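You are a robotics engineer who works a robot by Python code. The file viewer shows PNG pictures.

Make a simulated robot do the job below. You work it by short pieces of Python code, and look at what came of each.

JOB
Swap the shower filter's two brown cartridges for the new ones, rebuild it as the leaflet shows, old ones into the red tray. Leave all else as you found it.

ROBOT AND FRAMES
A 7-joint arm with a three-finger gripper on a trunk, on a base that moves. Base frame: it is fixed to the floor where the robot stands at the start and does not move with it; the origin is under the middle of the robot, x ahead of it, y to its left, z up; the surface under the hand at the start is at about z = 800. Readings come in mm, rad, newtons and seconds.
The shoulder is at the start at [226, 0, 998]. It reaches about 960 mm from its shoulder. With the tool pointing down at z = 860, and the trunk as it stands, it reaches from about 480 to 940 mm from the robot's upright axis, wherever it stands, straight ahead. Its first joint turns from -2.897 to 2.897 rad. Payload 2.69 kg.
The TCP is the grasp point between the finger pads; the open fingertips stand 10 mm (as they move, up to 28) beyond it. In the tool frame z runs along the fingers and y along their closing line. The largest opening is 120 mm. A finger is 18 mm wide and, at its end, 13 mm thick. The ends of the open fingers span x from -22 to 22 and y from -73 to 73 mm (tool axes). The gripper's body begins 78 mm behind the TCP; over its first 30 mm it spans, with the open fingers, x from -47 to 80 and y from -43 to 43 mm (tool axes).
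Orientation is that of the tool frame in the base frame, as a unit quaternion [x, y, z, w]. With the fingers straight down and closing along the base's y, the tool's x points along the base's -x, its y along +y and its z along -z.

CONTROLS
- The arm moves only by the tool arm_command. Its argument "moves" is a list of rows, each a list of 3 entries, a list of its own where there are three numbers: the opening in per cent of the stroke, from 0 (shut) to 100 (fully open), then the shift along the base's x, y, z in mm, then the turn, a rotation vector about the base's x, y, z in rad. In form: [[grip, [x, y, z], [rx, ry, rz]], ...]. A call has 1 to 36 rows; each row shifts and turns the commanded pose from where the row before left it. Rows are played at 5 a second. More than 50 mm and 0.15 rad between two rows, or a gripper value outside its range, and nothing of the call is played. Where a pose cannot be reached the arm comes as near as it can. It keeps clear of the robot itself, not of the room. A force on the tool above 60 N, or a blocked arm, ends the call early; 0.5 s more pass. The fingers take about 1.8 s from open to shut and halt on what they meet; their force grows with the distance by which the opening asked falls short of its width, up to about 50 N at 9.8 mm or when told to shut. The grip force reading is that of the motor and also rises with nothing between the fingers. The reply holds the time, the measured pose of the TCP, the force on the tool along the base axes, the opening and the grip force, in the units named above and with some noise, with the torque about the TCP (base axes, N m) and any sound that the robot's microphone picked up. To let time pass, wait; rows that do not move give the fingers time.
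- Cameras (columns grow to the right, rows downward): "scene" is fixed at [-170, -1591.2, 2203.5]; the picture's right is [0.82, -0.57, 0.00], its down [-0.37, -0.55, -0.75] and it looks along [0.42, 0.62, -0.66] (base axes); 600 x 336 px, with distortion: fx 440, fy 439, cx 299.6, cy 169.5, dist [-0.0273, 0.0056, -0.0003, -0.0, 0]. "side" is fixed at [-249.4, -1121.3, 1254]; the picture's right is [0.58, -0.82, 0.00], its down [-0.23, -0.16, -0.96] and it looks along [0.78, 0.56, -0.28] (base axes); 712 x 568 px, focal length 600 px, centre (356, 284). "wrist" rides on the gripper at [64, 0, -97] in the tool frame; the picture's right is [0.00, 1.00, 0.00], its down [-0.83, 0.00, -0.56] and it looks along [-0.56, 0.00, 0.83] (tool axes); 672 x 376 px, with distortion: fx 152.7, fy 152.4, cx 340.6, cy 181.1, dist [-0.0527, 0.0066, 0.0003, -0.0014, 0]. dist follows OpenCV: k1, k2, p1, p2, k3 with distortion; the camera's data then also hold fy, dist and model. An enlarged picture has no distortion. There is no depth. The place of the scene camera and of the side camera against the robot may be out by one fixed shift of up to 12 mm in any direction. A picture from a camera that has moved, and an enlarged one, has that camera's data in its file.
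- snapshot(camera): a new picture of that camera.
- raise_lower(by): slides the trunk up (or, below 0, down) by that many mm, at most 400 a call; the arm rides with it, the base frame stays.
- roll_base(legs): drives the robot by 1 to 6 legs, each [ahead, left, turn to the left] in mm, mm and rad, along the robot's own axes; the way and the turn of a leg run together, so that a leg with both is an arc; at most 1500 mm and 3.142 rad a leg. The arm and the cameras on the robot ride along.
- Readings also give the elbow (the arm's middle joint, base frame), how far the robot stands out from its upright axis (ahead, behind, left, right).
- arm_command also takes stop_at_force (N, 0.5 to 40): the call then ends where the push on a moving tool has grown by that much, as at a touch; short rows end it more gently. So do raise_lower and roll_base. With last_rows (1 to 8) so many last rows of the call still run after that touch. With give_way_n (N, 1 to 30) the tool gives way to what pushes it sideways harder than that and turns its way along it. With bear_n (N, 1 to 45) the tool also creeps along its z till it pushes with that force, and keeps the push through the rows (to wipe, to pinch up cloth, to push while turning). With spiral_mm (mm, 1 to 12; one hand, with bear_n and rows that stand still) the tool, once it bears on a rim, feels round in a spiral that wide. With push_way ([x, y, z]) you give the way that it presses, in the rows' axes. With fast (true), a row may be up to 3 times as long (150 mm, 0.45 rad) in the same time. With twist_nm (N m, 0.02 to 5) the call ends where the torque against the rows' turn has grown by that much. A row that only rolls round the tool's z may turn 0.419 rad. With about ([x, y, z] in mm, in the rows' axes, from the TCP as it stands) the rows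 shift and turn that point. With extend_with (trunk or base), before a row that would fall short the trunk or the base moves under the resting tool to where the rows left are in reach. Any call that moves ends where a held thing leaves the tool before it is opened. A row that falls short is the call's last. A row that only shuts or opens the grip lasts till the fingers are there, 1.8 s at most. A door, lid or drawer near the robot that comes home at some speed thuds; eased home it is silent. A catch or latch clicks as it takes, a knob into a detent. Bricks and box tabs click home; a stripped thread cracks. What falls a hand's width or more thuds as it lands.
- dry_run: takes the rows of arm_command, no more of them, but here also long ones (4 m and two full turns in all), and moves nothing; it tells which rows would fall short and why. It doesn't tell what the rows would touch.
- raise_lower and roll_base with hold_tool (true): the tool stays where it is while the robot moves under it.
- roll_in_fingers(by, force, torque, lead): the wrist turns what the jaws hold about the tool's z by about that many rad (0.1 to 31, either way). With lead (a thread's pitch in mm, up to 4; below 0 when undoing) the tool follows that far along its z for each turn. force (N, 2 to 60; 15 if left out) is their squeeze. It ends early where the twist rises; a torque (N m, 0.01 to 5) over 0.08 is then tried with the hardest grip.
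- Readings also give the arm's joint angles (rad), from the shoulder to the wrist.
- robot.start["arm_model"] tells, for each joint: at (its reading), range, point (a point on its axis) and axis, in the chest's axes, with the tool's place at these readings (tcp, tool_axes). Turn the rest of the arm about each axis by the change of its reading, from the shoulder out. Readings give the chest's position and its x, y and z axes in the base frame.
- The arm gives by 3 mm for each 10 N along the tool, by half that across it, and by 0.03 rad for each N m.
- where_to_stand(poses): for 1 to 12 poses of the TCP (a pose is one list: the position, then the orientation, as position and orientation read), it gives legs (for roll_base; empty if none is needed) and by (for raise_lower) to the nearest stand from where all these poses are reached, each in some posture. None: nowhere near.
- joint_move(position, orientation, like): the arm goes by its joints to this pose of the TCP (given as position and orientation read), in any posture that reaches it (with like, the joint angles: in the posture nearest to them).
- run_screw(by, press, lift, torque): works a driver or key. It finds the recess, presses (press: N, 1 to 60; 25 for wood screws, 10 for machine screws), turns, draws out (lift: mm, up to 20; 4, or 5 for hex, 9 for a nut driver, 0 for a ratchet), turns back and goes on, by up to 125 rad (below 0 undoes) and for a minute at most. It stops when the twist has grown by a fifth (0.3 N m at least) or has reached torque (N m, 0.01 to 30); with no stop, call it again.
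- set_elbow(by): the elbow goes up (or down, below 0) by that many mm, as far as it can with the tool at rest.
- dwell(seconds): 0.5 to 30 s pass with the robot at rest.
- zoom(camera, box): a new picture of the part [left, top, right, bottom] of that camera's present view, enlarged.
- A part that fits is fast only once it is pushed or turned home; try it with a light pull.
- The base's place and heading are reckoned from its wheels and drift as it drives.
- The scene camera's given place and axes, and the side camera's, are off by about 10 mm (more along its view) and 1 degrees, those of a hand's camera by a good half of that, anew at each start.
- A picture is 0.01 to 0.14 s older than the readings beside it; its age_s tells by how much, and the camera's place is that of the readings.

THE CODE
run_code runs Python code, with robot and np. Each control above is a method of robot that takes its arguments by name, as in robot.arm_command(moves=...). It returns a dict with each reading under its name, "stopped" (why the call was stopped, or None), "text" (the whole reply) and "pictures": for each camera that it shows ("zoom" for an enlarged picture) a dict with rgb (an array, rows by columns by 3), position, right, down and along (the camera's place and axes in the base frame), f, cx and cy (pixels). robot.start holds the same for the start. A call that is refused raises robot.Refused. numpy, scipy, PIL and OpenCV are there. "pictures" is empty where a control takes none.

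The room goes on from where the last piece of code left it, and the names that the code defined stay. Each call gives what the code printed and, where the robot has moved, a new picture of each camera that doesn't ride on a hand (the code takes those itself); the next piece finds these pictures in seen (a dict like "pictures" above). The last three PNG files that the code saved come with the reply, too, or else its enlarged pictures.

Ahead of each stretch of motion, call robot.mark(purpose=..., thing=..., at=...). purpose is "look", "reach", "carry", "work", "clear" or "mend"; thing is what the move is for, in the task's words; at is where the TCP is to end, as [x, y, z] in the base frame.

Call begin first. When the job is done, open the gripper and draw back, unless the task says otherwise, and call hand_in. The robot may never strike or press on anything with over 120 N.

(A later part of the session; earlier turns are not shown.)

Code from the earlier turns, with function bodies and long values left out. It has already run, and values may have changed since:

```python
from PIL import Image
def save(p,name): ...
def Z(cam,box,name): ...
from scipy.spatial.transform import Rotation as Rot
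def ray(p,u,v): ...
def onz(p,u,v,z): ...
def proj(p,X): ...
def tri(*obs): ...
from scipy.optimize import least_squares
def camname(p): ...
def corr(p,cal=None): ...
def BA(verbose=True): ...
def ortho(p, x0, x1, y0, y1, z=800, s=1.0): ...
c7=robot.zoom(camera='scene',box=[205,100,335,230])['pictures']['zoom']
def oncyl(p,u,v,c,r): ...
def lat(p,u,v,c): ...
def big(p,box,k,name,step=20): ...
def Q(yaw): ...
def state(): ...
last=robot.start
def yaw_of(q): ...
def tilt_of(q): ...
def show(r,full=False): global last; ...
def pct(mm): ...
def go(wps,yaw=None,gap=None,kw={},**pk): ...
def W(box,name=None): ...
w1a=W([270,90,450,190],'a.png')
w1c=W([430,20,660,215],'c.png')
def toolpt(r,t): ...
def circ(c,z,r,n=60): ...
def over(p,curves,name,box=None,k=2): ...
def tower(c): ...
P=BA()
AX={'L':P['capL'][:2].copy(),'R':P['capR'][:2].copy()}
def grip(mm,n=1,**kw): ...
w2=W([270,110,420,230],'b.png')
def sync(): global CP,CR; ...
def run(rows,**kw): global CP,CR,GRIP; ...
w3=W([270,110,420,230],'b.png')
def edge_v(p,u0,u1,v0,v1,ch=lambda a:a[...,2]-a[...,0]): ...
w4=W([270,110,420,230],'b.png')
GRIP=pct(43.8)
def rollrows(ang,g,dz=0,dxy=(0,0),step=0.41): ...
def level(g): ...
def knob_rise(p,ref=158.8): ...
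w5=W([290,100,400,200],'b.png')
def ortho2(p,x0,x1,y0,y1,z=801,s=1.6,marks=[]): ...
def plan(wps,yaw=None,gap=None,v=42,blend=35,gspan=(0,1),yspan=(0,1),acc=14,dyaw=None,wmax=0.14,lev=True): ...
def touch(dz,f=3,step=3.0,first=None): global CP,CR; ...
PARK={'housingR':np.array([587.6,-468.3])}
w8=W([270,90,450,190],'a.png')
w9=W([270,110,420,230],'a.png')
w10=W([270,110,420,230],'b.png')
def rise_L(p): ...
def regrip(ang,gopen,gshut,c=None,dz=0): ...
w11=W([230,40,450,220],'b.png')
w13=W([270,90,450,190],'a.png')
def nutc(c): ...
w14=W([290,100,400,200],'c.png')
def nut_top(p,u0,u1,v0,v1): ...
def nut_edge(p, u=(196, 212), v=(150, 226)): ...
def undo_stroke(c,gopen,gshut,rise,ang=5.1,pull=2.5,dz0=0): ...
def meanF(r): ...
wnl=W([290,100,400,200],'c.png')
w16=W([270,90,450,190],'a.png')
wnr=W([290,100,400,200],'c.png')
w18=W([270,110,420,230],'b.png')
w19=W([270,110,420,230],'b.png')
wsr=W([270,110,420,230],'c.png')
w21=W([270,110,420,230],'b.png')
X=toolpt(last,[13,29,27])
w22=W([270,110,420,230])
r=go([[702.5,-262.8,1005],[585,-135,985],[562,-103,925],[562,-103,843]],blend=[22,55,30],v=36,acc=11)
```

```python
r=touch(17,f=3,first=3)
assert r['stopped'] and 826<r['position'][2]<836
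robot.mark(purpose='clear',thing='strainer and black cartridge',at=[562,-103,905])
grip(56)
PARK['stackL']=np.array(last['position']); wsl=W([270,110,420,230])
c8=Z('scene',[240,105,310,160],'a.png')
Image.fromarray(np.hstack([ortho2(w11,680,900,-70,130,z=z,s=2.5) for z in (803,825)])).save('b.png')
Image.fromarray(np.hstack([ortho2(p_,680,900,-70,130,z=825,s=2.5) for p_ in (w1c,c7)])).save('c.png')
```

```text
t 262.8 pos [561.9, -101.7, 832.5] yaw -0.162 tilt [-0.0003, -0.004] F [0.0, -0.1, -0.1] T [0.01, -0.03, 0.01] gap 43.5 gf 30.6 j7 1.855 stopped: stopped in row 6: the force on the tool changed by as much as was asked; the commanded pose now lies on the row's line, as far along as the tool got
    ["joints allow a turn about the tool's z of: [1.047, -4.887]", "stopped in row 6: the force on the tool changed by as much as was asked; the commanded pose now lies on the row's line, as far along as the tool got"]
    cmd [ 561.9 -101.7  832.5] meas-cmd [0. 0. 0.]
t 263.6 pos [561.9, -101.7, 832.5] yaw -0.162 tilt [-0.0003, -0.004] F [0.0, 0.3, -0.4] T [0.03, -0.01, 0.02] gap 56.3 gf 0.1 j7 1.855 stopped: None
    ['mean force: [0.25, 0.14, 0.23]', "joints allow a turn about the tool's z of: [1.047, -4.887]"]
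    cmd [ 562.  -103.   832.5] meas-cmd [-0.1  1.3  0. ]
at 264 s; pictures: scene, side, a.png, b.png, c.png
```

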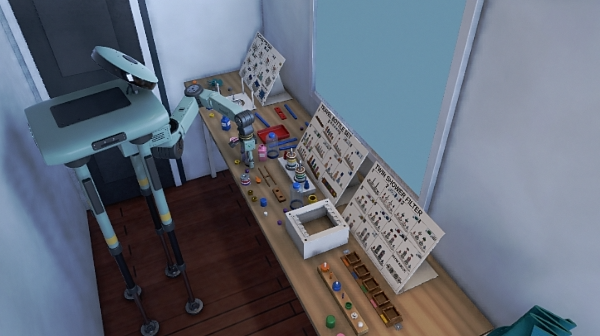

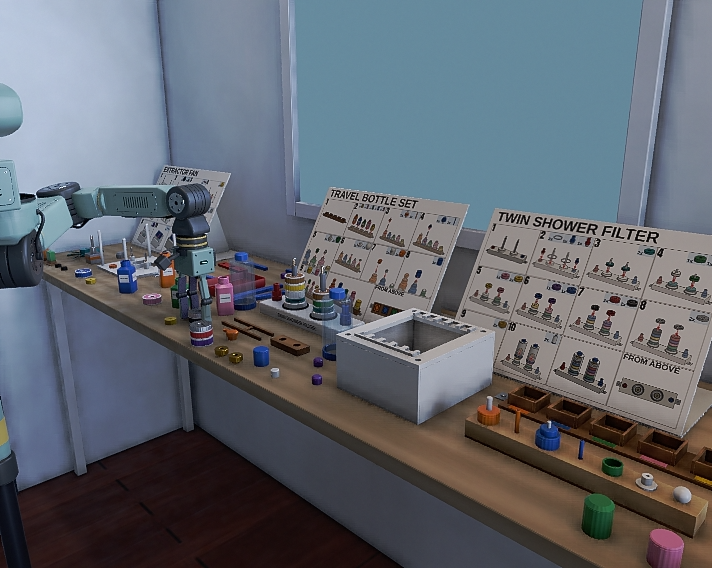

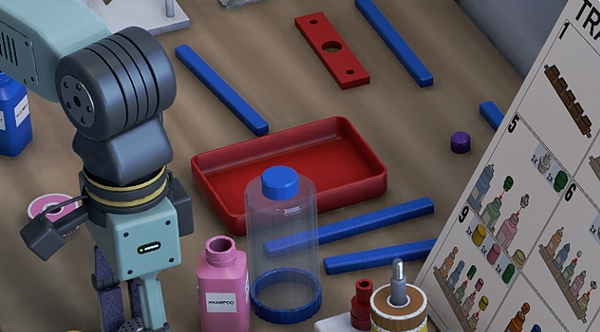

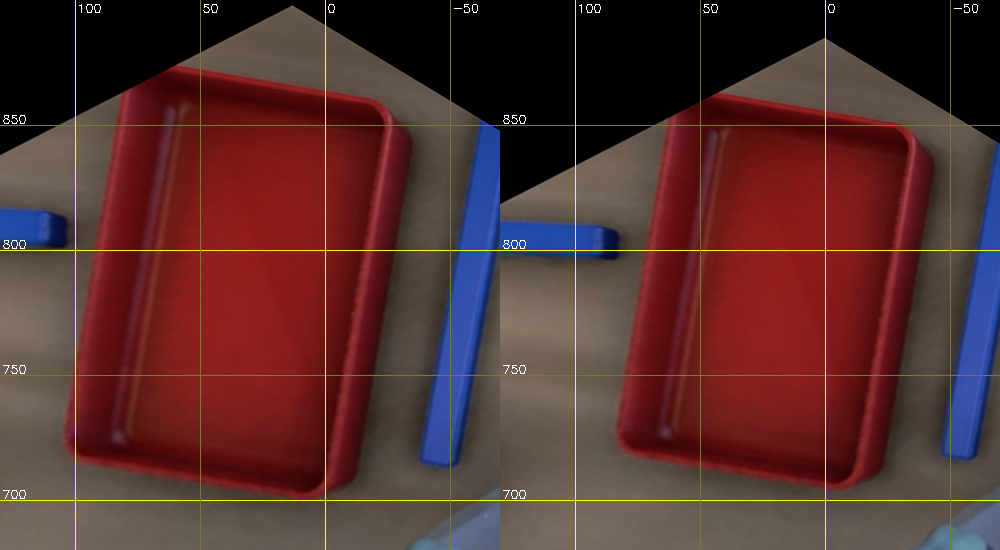

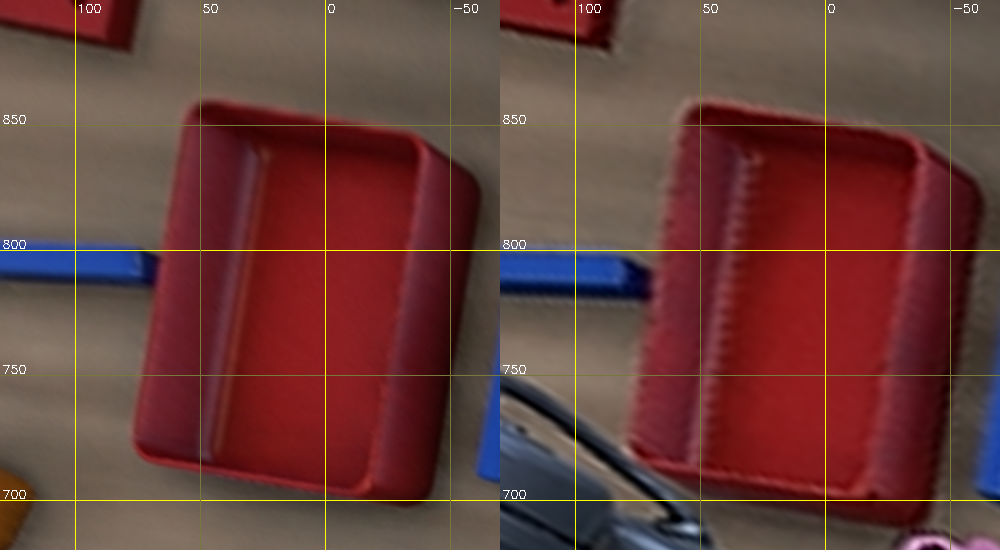

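```python
robot.mark(purpose='reach',thing='old brown cartridge, blue nozzle side',at=[686.8,-355.6,899.3])
r=go([[562,-103,925],[600,-200,992],[686.4,-355.4,992],[686.4,-355.4,899.3]],gap=57,blend=[35,50,28])
s24=Z('side',[290,245,360,315],'a.png'); w24=W([270,110,420,230],'b.png')
X=toolpt(last,[13,29,27]); print('tip',X)
```

```text
t 267.1 pos [687.5, -355.7, 898.5] yaw -0.162 tilt [-0.0002, -0.002] F [-0.2, 0.2, -0.4] T [-0.01, -0.01, -0.02] gap 56.3 gf 0.1 j7 1.948 stopped: None
    ["joints allow a turn about the tool's z of: [1.047, -5.061]"]
    cmd [ 686.4 -355.4  899.3] meas-cmd [ 1.1 -0.3 -0.8]
tip [ 679.3 -325.   871.4]
at 267 s; pictures: scene, side, a.png, b.png
```

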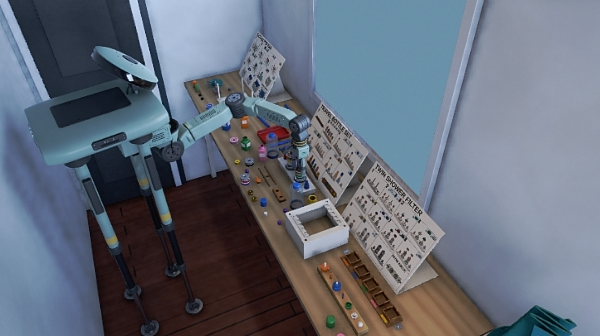

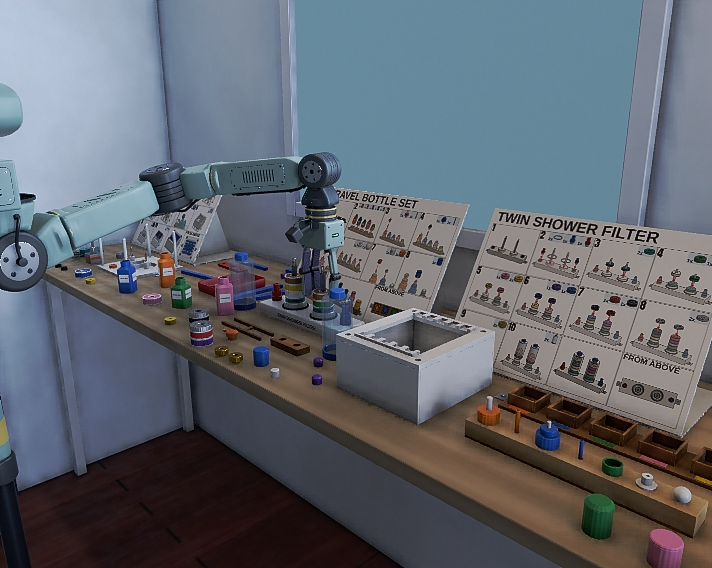

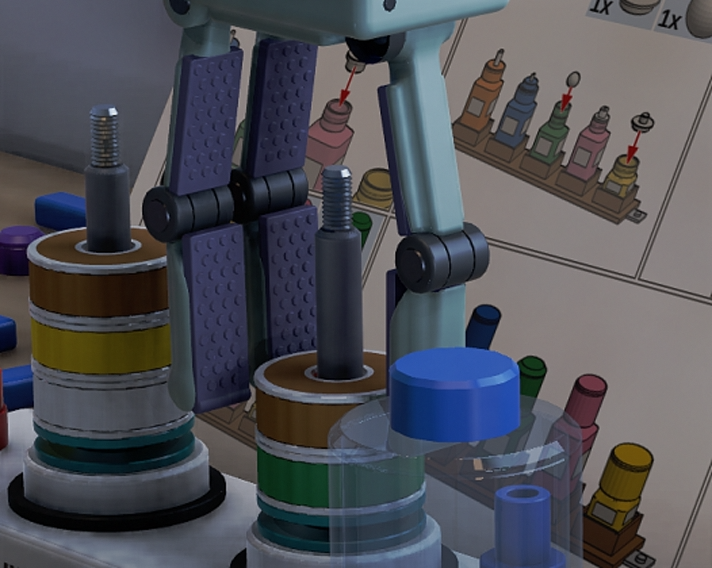

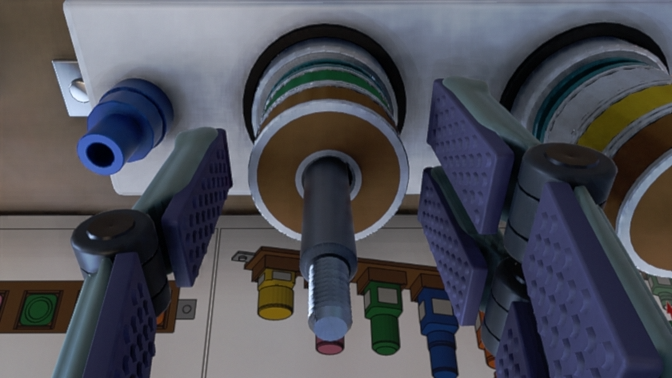

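```python
r=run([[pct(37),[0,0,0],[0,0,0]],[pct(37),[0,0,0],[0,0,0]]])
wrefR=W([290,100,400,200],'c.png'); refR=last
robot.mark(purpose='carry',thing='old brown cartridge, blue nozzle side',at=[814,20,834])
r=run([[GRIP,[0,0,5],[0,0,0]]]*2,stop_at_force=8)
assert not r['stopped']
r=go([[686.8,-355.6,1008],[715,-150,1008],[814,20,985],[814,20,872]],blend=[24,80,55],v=44,acc=13)
w25=W([230,40,450,220],'b.png'); Z('side',[170,220,300,330],'a.png')
```

```text
t 268.0 pos [687.4, -355.7, 898.4] yaw -0.164 tilt [-0.0002, -0.002] F [-0.1, -0.5, -0.4] T [-0.01, 0.0, 0.0] gap 43.5 gf 24.8 j7 1.948 stopped: None
    ['mean force: [-0.06, 0.27, -0.37]', "joints allow a turn about the tool's z of: [1.047, -5.061]"]
    cmd [ 686.4 -355.4  899.3] meas-cmd [ 1.  -0.3 -0.9]
t 268.9 pos [685.7, -354.6, 908.7] yaw -0.164 tilt [-0.0003, -0.004] F [0.1, -0.3, -0.1] T [0.02, 0.0, 0.03] gap 43.5 gf 25.3 j7 1.953 stopped: None
    ["joints allow a turn about the tool's z of: [1.047, -5.061]"]
    cmd [ 686.4 -355.4  909.3] meas-cmd [-0.7  0.8 -0.6]
t 272.6 pos [813.7, 20.3, 870.8] yaw -0.162 tilt [0.0018, -0.0022] F [-0.4, -0.3, -0.6] T [0.02, -0.01, 0.01] gap 43.5 gf 24.7 j7 2.637 stopped: None
    ["joints allow a turn about the tool's z of: [0.349, -5.76]"]
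    cmd [814.  20. 872.] meas-cmd [-0.3  0.3 -1.2]
at 273 s; pictures: scene, side, c.png, b.png, a.png
```

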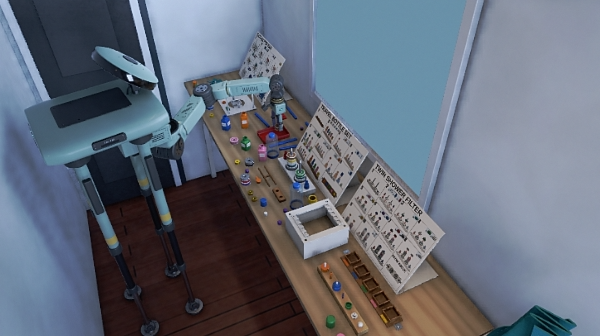

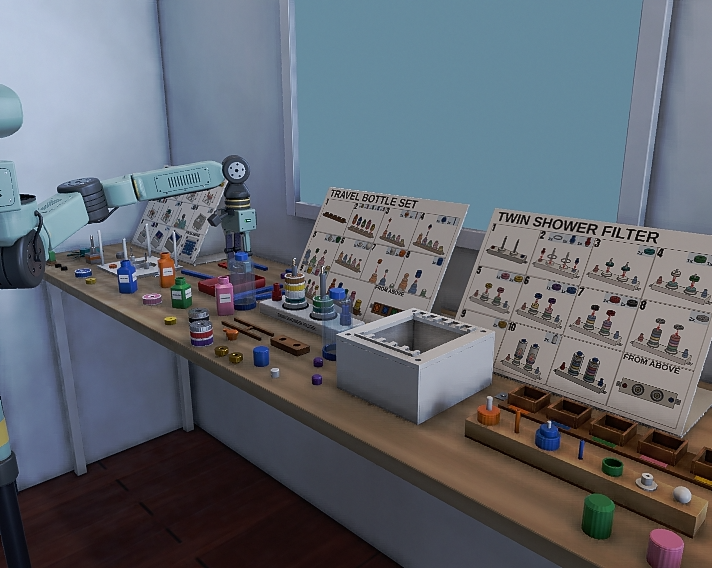

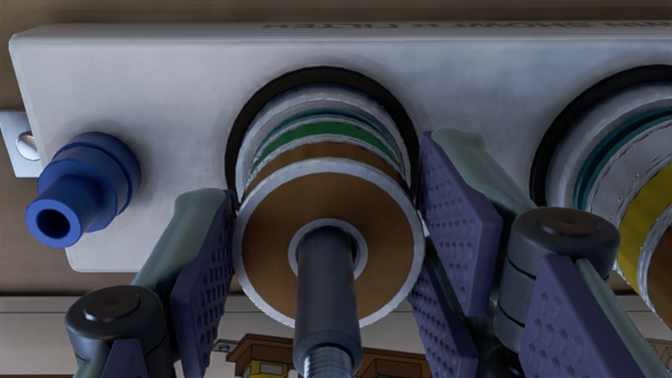

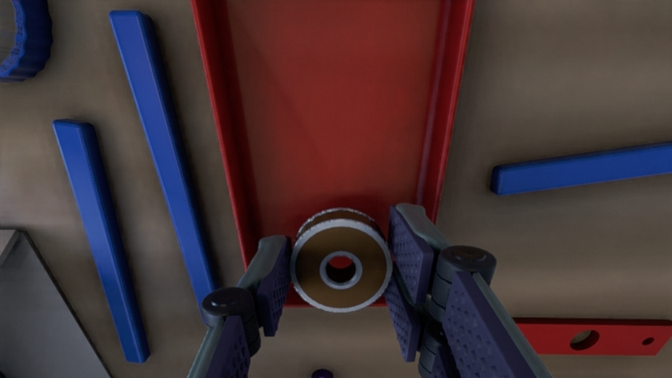

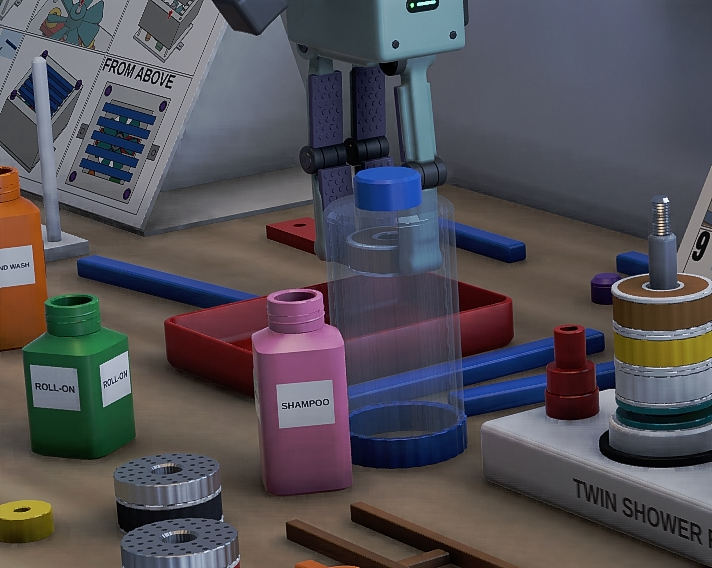

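```python
go([[814,20,843]])
r=touch(15,f=3)
assert r['stopped'] and 829<r['position'][2]<839
robot.mark(purpose='clear',thing='old brown cartridge, blue nozzle side',at=[814,20,900])
grip(50)
w26=W([230,40,450,220],'b.png')
s25=Z('side',[125,270,185,320],'a.png'); c9=Z('scene',[220,130,265,170],'c.png')
print(proj(corr(s25),P['newpink']),proj(corr(c9),P['newpink']))
```

```text
t 273.6 pos [814.5, 21.0, 842.6] yaw -0.162 tilt [-0.0002, -0.002] F [0.1, 0.4, -0.7] T [0.0, -0.01, 0.02] gap 43.5 gf 25.2 j7 2.628 stopped: None
    ["joints allow a turn about the tool's z of: [0.349, -5.76]"]
    cmd [814.  20. 843.] meas-cmd [ 0.5  1.  -0.4]
t 275.0 pos [814.1, 21.1, 834.8] yaw -0.164 tilt [-0.0002, -0.002] F [0.3, 0.2, -0.2] T [-0.02, 0.01, 0.0] gap 43.5 gf 24.6 j7 2.628 stopped: stopped in row 5: the force on the tool changed by as much as was asked; the commanded pose now lies on the row's line, as far along as the tool got
    ["joints allow a turn about the tool's z of: [0.349, -5.76]", "stopped in row 5: the force on the tool changed by as much as was asked; the commanded pose now lies on the row's line, as far along as the tool got"]
    cmd [814.1  21.1 834.8] meas-cmd [0. 0. 0.]
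t 275.6 pos [814.1, 21.1, 834.8] yaw -0.162 tilt [-0.0002, -0.002] F [-0.4, 0.5, -0.4] T [-0.01, 0.01, -0.02] gap 50.2 gf 0.1 j7 2.627 stopped: None
    ['mean force: [0.27, 0.11, 0.29]', "joints allow a turn about the tool's z of: [0.349, -5.76]"]
    cmd [814.   20.  834.8] meas-cmd [0.1 1.1 0. ]
[[322.1 297.7]] [[229.2  79.4]]
at 276 s; pictures: scene, side, b.png, a.png, c.png
```

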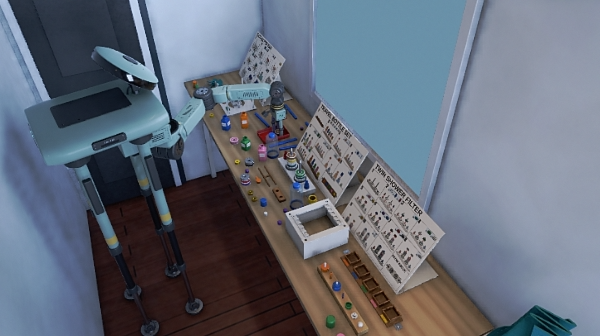

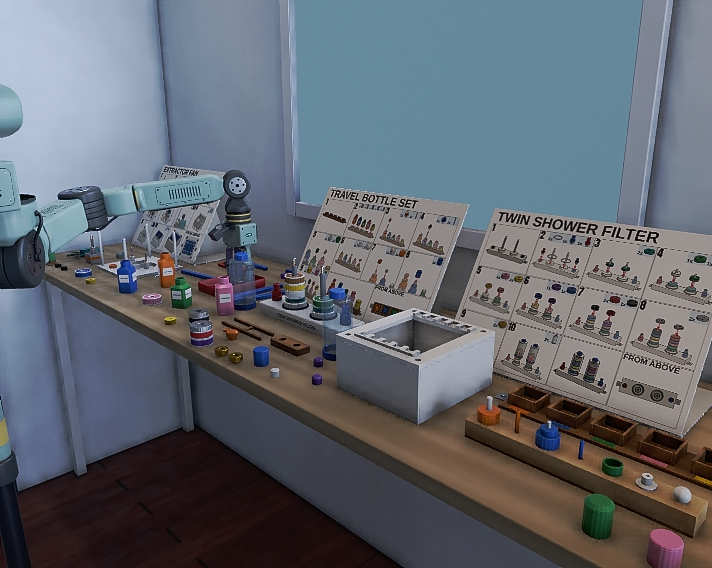

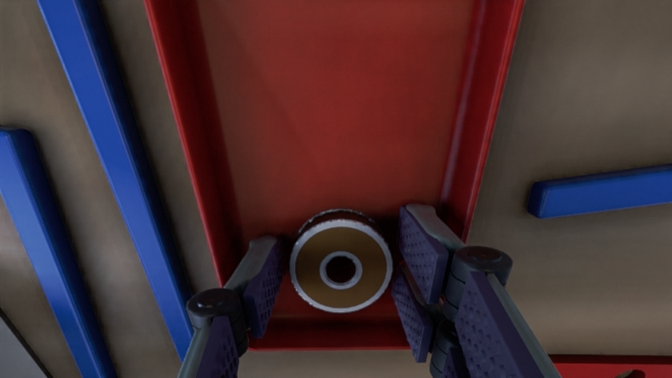

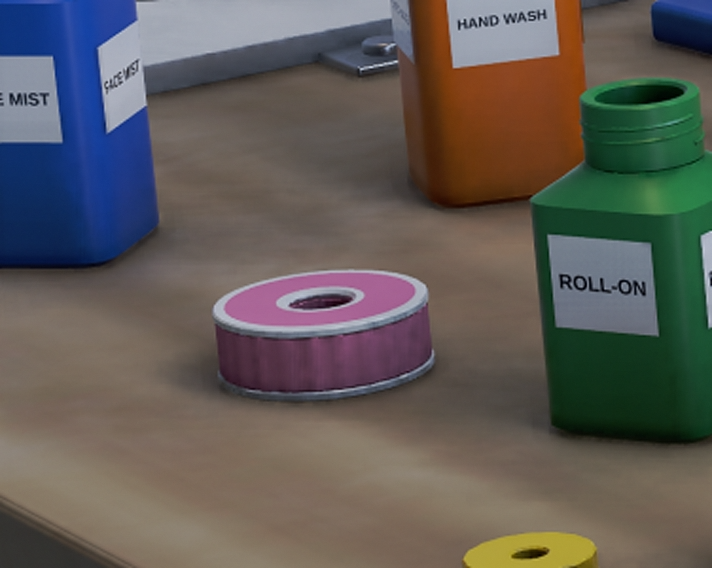

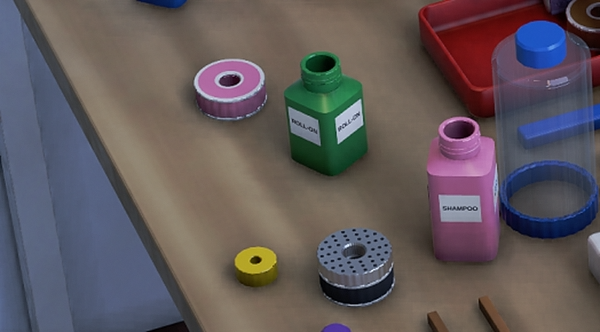

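```python
robot.mark(purpose='reach',thing='new pink cartridge',at=[588,91,830.5])
r=go([[814,20,945],[588,91,945],[588,91,868]],gap=60,gspan=(0.2,0.6),blend=[50,45])
w27=W([290,100,400,200],'b.png')
def fit_circle(p,c0,z,r,chan=lambda a:a.min(-1),sign=-1,span=14,sel=None,n=72,it=2):
    """fit centre (x,y) of a circle of radius r at height z from radial edges; also returns the radius found"""
    q=corr(p); im=chan(p['rgb'].astype(np.float32)).astype(np.float32); c=np.array(c0[:2],float); rr=r
    from scipy.ndimage import map_coordinates
    for _ in range(it):
        pts=[]
        for a in np.linspace(0,2*np.pi,n,endpoint=False):
            if sel is not None and not sel(a): continue
            rs=np.linspace(rr-span*0.25,rr+span*0.25,41)
            X=np.stack([c[0]+rs*np.cos(a),c[1]+rs*np.sin(a),np.full(41,z)],1); uv=proj(q,X)
            v=map_coordinates(im,[uv[:,1],uv[:,0]],order=1,mode='nearest'); g=sign*np.gradient(v); i=g.argmax()
            if 1<i<39 and g[i]>2: 
                w=np.clip(g[i-2:i+3],0,None); pts.append((X[i-2:i+3,:2]*w[:,None]).sum(0)/w.sum())
        pts=np.array(pts)
        s=least_squares(lambda x:np.linalg.norm(pts-x[:2],axis=1)-x[2],[*c,rr],loss='cauchy',f_scale=0.25)
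        c=s.x[:2]; rr=s.x[2]; span=span*0.6
    return c,round(rr,2),len(pts),round(float(np.median(np.abs(s.fun))),2)
# reference: the brown cartridge on the rod, same hand posture
print('brown on rod',fit_circle(wrefR,AX['R'],884.7,20,sign=1,span=8),AX['R'])
print('pink',fit_circle(w27,[588,91],817,20,sign=1,span=16))
over(w27,[circ([588,91],817,22)],'a.png')
```

```text
t 278.6 pos [587.6, 93.0, 867.2] yaw -0.162 tilt [-0.0002, -0.002] F [-0.2, -0.2, 0.0] T [-0.01, 0.05, 0.05] gap 59.6 gf 0.0 j7 2.438 stopped: None
    ["joints allow a turn about the tool's z of: [0.524, -2.269]"]
    cmd [588.  91. 868.] meas-cmd [-0.4  2.  -0.8]
brown on rod (array([ 686.9, -356.2]), np.float64(19.12), 63, 0.05) [ 687. -356.]
Traceback (most recent call last):
  File "code55", line 24, in <module>
    print('pink',fit_circle(w27,[588,91],817,20,sign=1,span=16))
                 ~~~~~~~~~~^^^^^^^^^^^^^^^^^^^^^^^^^^^^^^^^^^^^
  File "code55", line 19, in fit_circle
    s=least_squares(lambda x:np.linalg.norm(pts-x[:2],axis=1)-x[2],[*c,rr],loss='cauchy',f_scale=0.25)
  File "code55", line 19, in <lambda>
    s=least_squares(lambda x:np.linalg.norm(pts-x[:2],axis=1)-x[2],[*c,rr],loss='cauchy',f_scale=0.25)
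                                            ~~~^~~~~~
ValueError: operands could not be broadcast together with shapes (0,) (2,)
at 279 s; pictures: scene, side, b.png
```

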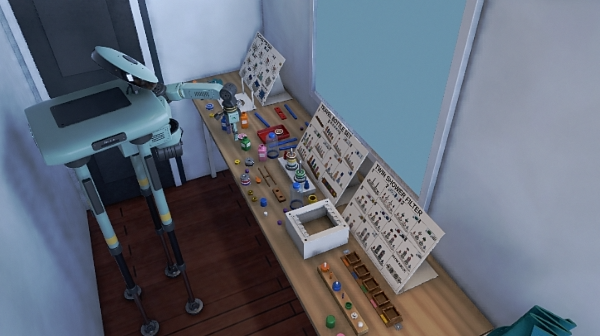

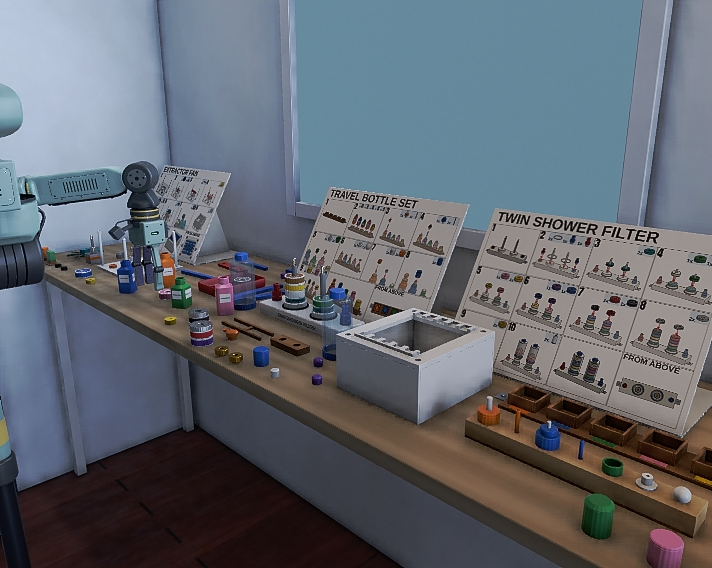

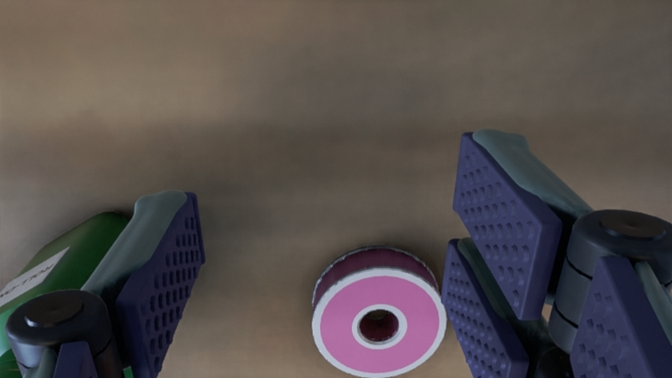

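```python
print(last['text'])
print(onz(corr(w27),379,324,817))
s26=Z('side',[100,230,220,330],'a.png'); c10=Z('scene',[190,85,290,175],'b.png')
w27f=robot.snapshot(camera='wrist')['pictures']['wrist']; save(w27f,'c.png')
```

```text
time: 278.6
position: [587.6, 93.0, 867.2]
orientation: [0.081, 0.997, -0.001, 0.0]
ft_force: [-0.2, -0.2, 0.0]
ft_torque: [-0.01, 0.05, 0.05]
finger_gap: 59.6
finger_force: 0.0
joint angles: [-1.368, 1.698, 1.325, 2.203, 1.319, 1.689, 2.438]
elbow: [331.2, 342.6, 1052.7]
joints allow a turn about the tool's z of: [0.524, -2.269]
trunk travel left (down, up): [-573.0, 40.0]
robot x, y, heading: [-0.7, 2.6, 0.002]
stands out: [639.0, 306.0, 411.0, 306.0]
chest position: [127.2, -0.8, 996.8]
chest axes: [[1.0, 0.0, -0.0001], [0.0, 1.0, 0.0], [0.0001, 0.0, 1.0]]
[635.  101.1 817. ]
at 279 s; pictures: a.png, b.png, c.png
```

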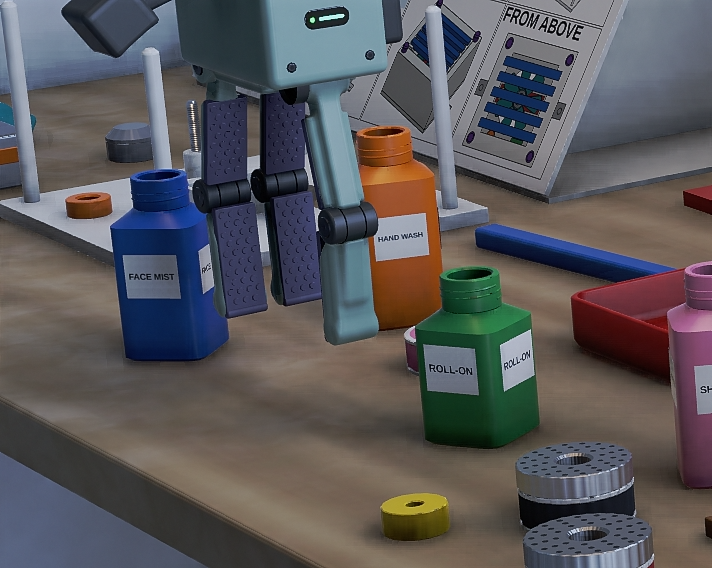

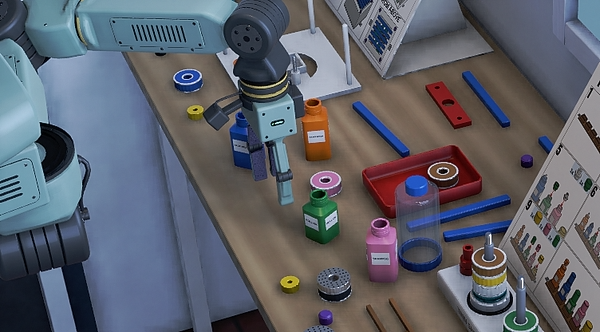

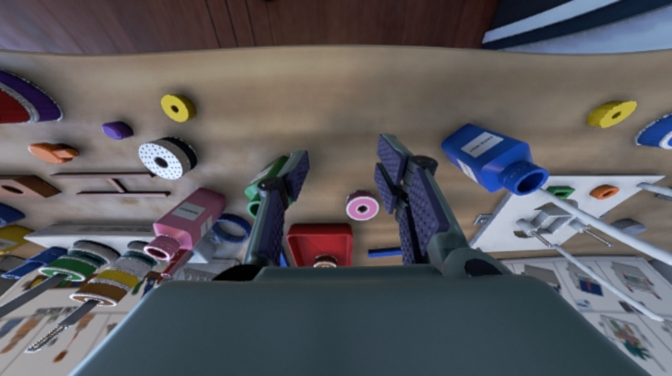

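```python
print(onz(corr(w27f),362,208,817))
r=robot.dwell(seconds=1.0); show(r)
w28=W([310,150,420,260],'a.png')
c11=Z('scene',[205,100,335,230],'b.png')
Image.fromarray(np.vstack([ortho2(c7,430,900,-250,480,z=803,s=1.3),ortho2(c11,430,900,-250,480,z=803,s=1.3)])).save('c.png')
```

```text
[672.2 103.3 817. ]
t 279.8 pos [587.5, 93.1, 867.6] yaw -0.162 tilt [-0.0002, -0.002] F [0.0, 0.1, 0.4] T [0.0, -0.01, 0.0] gap 59.6 gf 0.2 j7 2.438 stopped: None
    ['mean force: [0.01, -0.16, 0.04]']
at 280 s; pictures: scene, side, a.png, b.png, c.png
```

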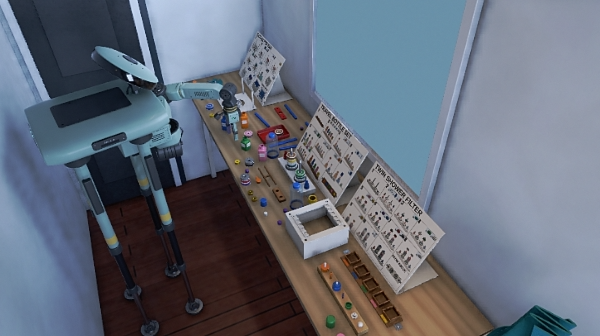

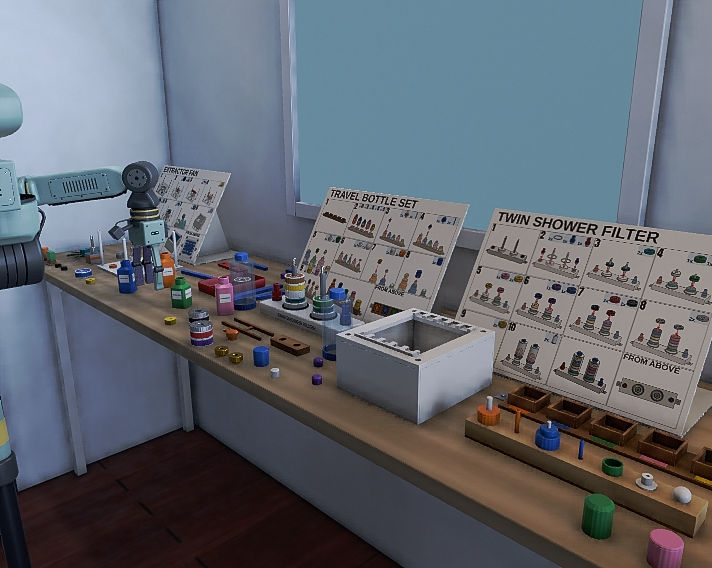

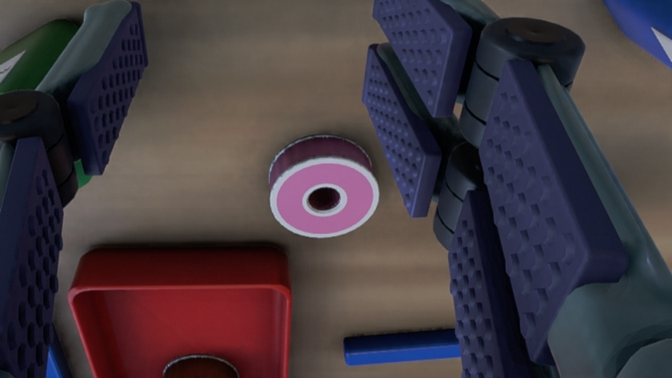

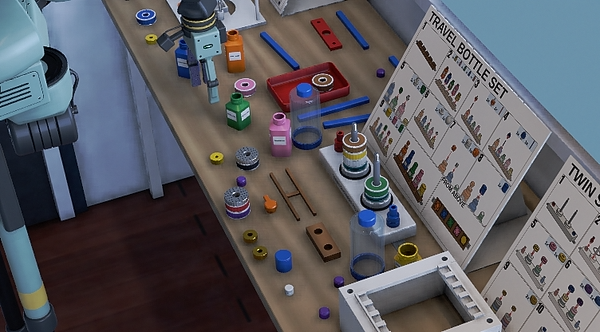

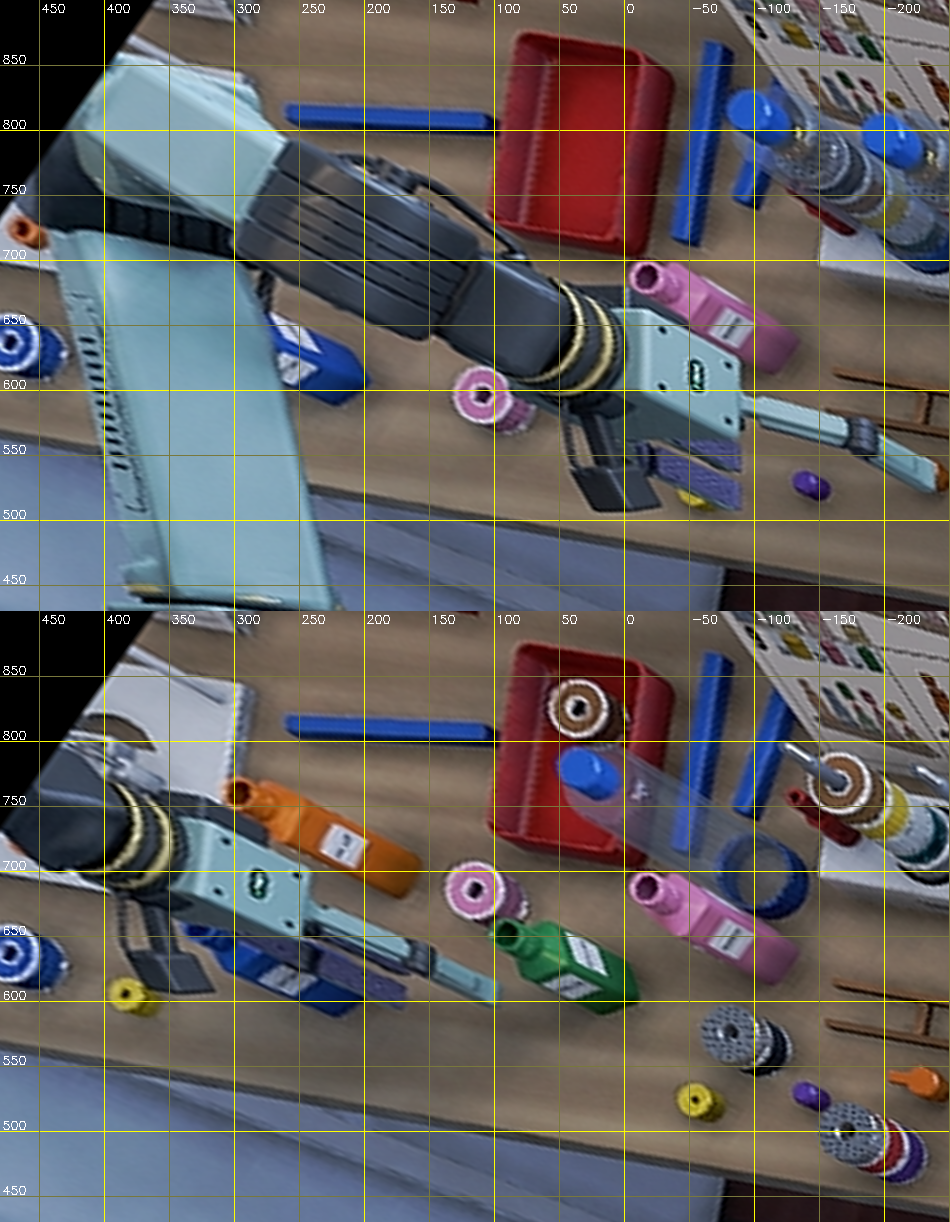

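```python
c0=onz(corr(w28),324,198,817); print(c0)
print(fit_circle(w28,c0,817,19.2,chan=lambda a:a[...,1],sign=1,span=8))
c12=Z('scene',[228,108,268,148],'a.png')
s27=Z('side',[145,245,205,300],'b.png')
Image.fromarray(np.hstack([ortho2(c12,620,780,30,240,z=z,s=3) for z in (801,817)])).save('c.png')
```

```text
[673.5 103.8 817. ]
(array([674.6, 103.7]), np.float64(19.08), 72, 0.06)
at 280 s; pictures: a.png, b.png, c.png
```

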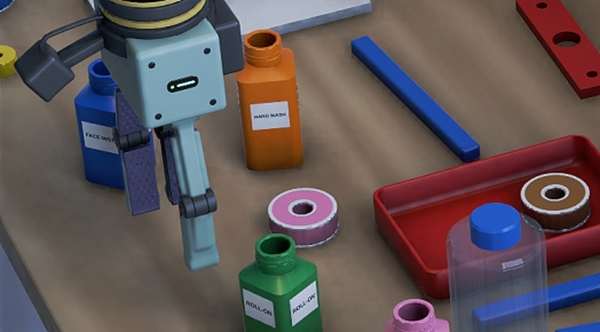

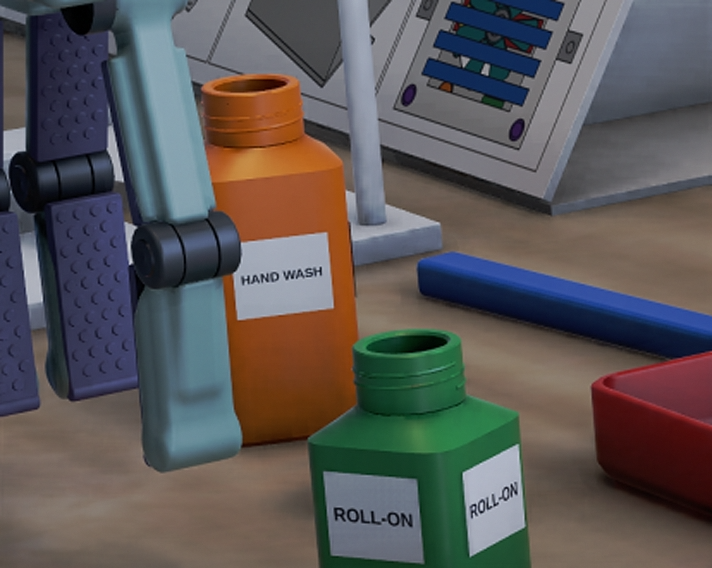

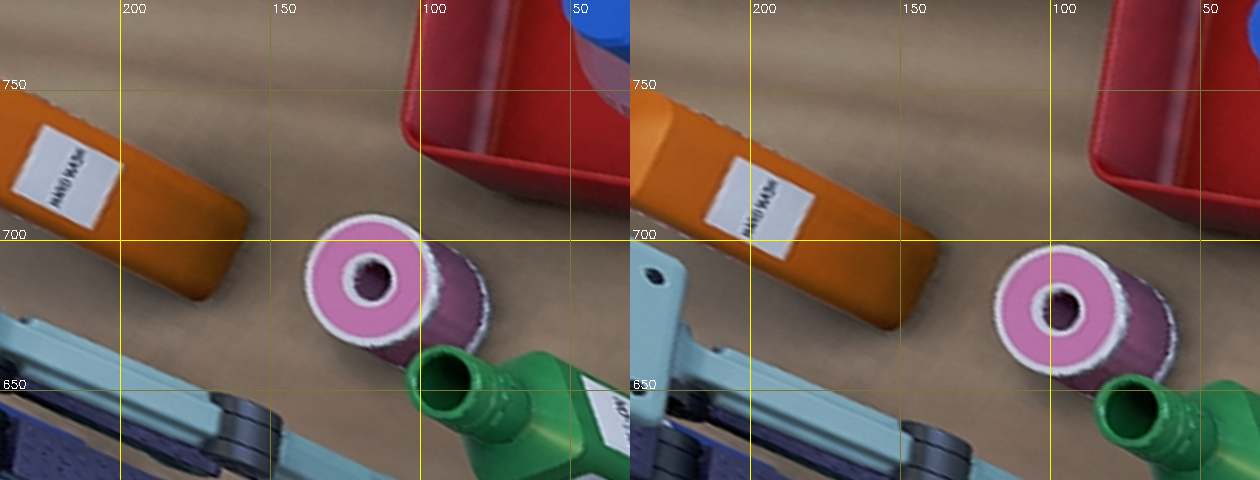

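```python
robot.mark(purpose='reach',thing='new pink cartridge',at=[674.6,103.7,830.5])
r=go([[674.6,103,866],[674.6,103,855]],gap=56,blend=[10])
w29=W([290,100,400,200],'a.png')
cp,rr,n,e=fit_circle(w29,[674.6,103.7],817,19.2,chan=lambda a:a[...,1],sign=1,span=12); print(cp,rr,n,e)
```

```text
t 281.2 pos [674.5, 104.5, 854.3] yaw -0.162 tilt [-0.0041, -0.0017] F [-0.6, -0.6, 1.0] T [0.01, 0.0, 0.0] gap 56.5 gf 0.0 j7 2.564 stopped: None
    ["joints allow a turn about the tool's z of: [0.349, -4.538]"]
    cmd [674.6 103.  855. ] meas-cmd [-0.1  1.5 -0.7]
[676.6 105. ] 19.04 72 0.02
at 281 s; pictures: scene, side, a.png
```

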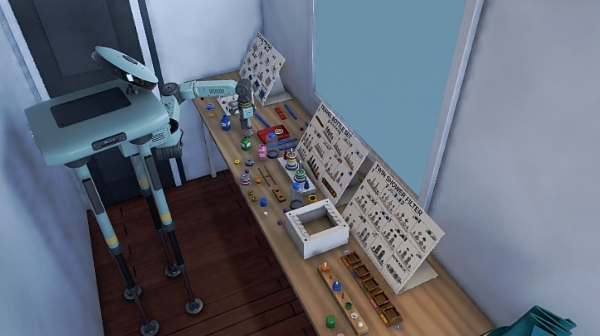

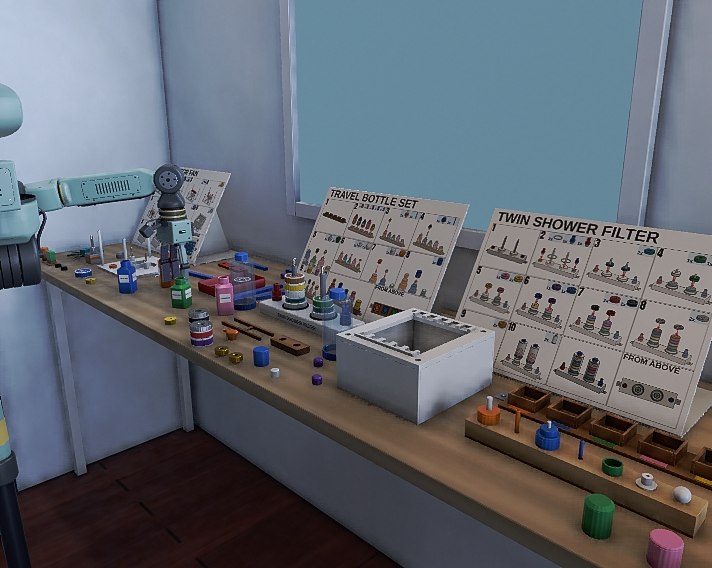

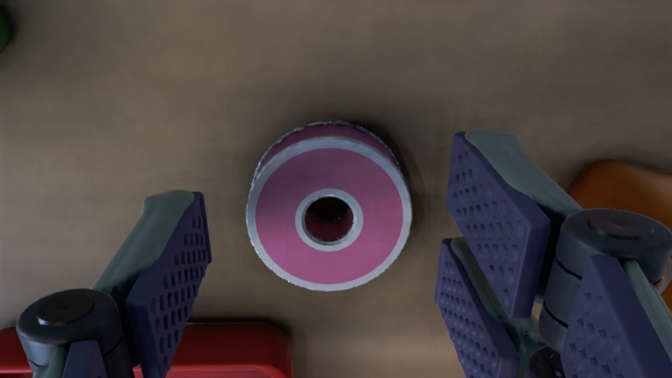

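```python
r=go([[676.6,104.2,831.2]],kw=dict(stop_at_force=6))
assert not r['stopped']
r=run([[pct(37),[0,0,0],[0,0,0]],[pct(37),[0,0,0],[0,0,0]]])
w30=W([290,100,400,200],'a.png')
def inhand(p,ztop,r=19.1,chan=lambda a:a[...,1],sign=1):
    c,rr,n,e=fit_circle(p,p['tcp'][:2],ztop,r,chan=chan,sign=sign,span=10)
    t=Rot.from_quat(p['q']).inv().apply(np.r_[c,ztop]-p['tcp']); return t,rr,n,e
print('ref',inhand(wrefR,884.7),'\npink',inhand(w30,817.0))
```

```text
t 282.5 pos [676.2, 105.1, 832.5] yaw -0.162 tilt [-0.0022, -0.0018] F [-0.2, 0.4, 0.3] T [-0.04, 0.02, 0.0] gap 56.5 gf 0.0 j7 2.566 stopped: None
    ["joints allow a turn about the tool's z of: [0.349, -5.585]"]
    cmd [676.6 104.2 831.2] meas-cmd [-0.4  0.9  1.3]
t 283.7 pos [676.2, 105.2, 832.4] yaw -0.162 tilt [-0.0022, -0.0018] F [0.3, 1.2, -0.5] T [0.01, -0.02, -0.01] gap 43.6 gf 26.0 j7 2.566 stopped: None
    ['mean force: [0.1, 0.09, 0.35]', "joints allow a turn about the tool's z of: [0.349, -5.585]"]
    cmd [676.6 104.2 831.2] meas-cmd [-0.4  1.   1.2]
ref (array([ 0.4, -0.5, 13.7]), np.float64(19.15), 63, 0.02) 
pink (array([-0.9,  0.8, 15.4]), np.float64(19.19), 72, 0.01)
at 284 s; pictures: scene, side, a.png
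```

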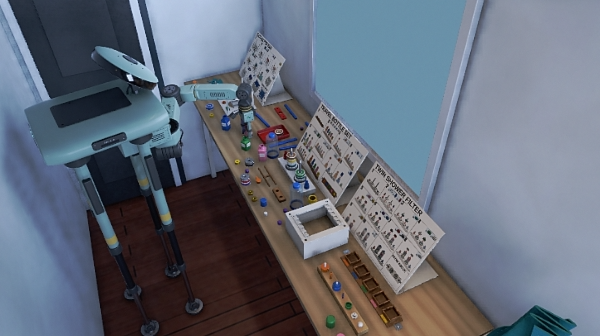

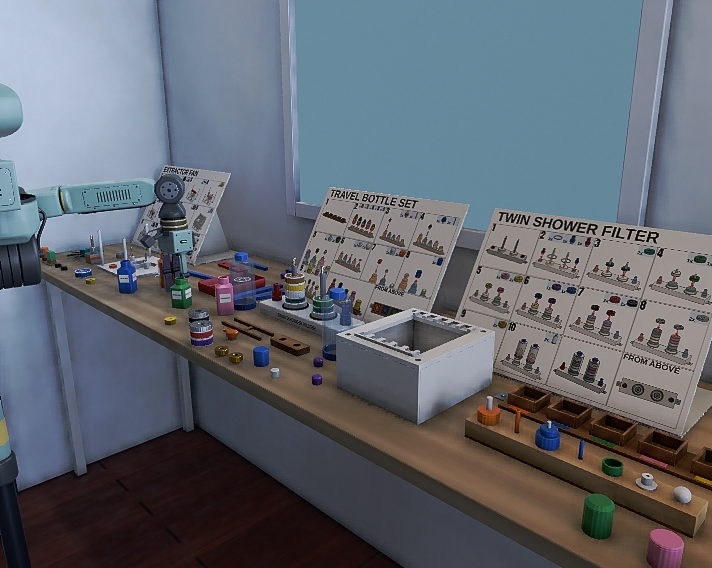

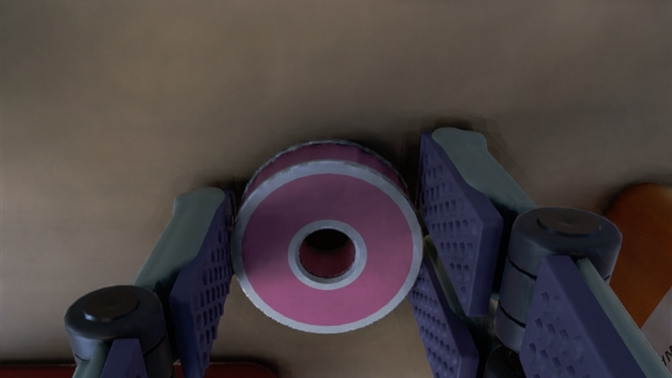

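```python
ws=[w1a,w2,w3,w4,w5,w8,w9,w10,w13,w14,w16,w18,w19,w21,w22,w24,wrefR,w25,w28,w29,w30,wsr,wsl,wnl,wnr]
rel=[];rr_=[]
for p in ws:
    Rt=Rot.from_quat(p['q']); rel.append(Rt.inv().apply(np.array(p['position'])-p['tcp']))
    Rc=np.stack([p['right'],p['down'],p['along']],1); rr_.append(Rt.inv()*Rot.from_matrix(Rc))
rel=np.array(rel); print(np.median(rel,0),rel.std(0)); print(rel.round(1).tolist())
RC=Rot.concatenate(rr_).mean(); print(RC.as_matrix().round(4).tolist())
TC=np.median(rel,0)
def intool(p):
    """the wrist picture in a frame with the TCP at the origin, tool pointing down at yaw 0"""
    q=dict(p); R0=Q(0); M=(R0*RC).as_matrix(); q['position']=R0.apply(TC); q['right'],q['down'],q['along']=M.T; return q
def inhand(p,dz,r=19.1,chan=lambda a:a[...,1],sign=1,c0=(0,0),span=10,sel=None):
    return fit_circle(intool(p),c0,-dz,r,chan=chan,sign=sign,span=span,sel=sel)
print('ref',inhand(wrefR,13.7),'\npink',inhand(w30,15.4))
```

```text
[ 64.1  -0.6 -97.1] [0.9 0.8 0.8]
[[63.9, -0.6, -97.8], [64.7, -1.4, -97.4], [64.1, -3.0, -97.5], [62.2, -0.2, -97.0], [64.5, -1.9, -96.9], [65.2, -0.2, -97.2], [63.0, -1.1, -99.5], [64.7, -0.6, -96.7], [64.1, 1.0, -95.9], [61.9, -0.2, -96.0], [62.7, -1.2, -96.5], [65.6, -0.8, -96.9], [63.4, -0.7, -97.1], [63.4, -0.6, -97.2], [63.4, -0.7, -97.2], [64.8, -1.2, -97.6], [64.8, -1.3, -97.6], [63.7, 0.5, -96.3], [64.1, -1.5, -97.6], [64.6, -0.6, -96.8], [64.1, -0.0, -96.6], [64.4, 0.3, -97.0], [64.2, -0.6, -97.1], [65.2, -0.1, -96.2], [63.8, 0.7, -98.5]]
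[[0.0047, -0.8312, -0.5559], [1.0, 0.0038, 0.0027], [-0.0001, -0.5559, 0.8312]]
ref (array([0.1, 0.1]), np.float64(19.06), 63, 0.01) 
pink (array([1.2, 0. ]), np.float64(19.28), 72, 0.02)
at 284 s; pictures: none, as the robot has not moved
```

```python
robot.mark(purpose='carry',thing='new pink cartridge',at=[686.6,-355.8,899])
r=go([[676.6,104,1002],[686.4,-355.8,1002],[686.4,-355.8,975]],blend=[70,24],v=45,acc=14)
w31=W([300,110,390,190],'a.png'); s28=Z('side',[298,235,348,285],'b.png')
def camtcp(p):
    Rc=Rot.from_matrix(np.stack([p['right'],p['down'],p['along']],1)); Rt=Rc*RC.inv()
    return np.array(p['position'])-Rt.apply([64,0,-97])
print(camtcp(w31),camtcp(wrefR),refR['position'])
```

```text
t 287.8 pos [685.5, -355.1, 974.5] yaw -0.162 tilt [-0.0022, -0.0018] F [-0.6, -0.1, -0.2] T [-0.02, 0.03, -0.02] gap 43.6 gf 25.4 j7 2.018 stopped: None
    ["joints allow a turn about the tool's z of: [1.047, -5.061]"]
    cmd [ 686.4 -355.8  975. ] meas-cmd [-0.9  0.7 -0.5]
[ 685.5 -355.4  975.2] [ 686.4 -356.8  899. ] [687.4, -355.7, 898.4]
at 288 s; pictures: scene, side, a.png, b.png
```

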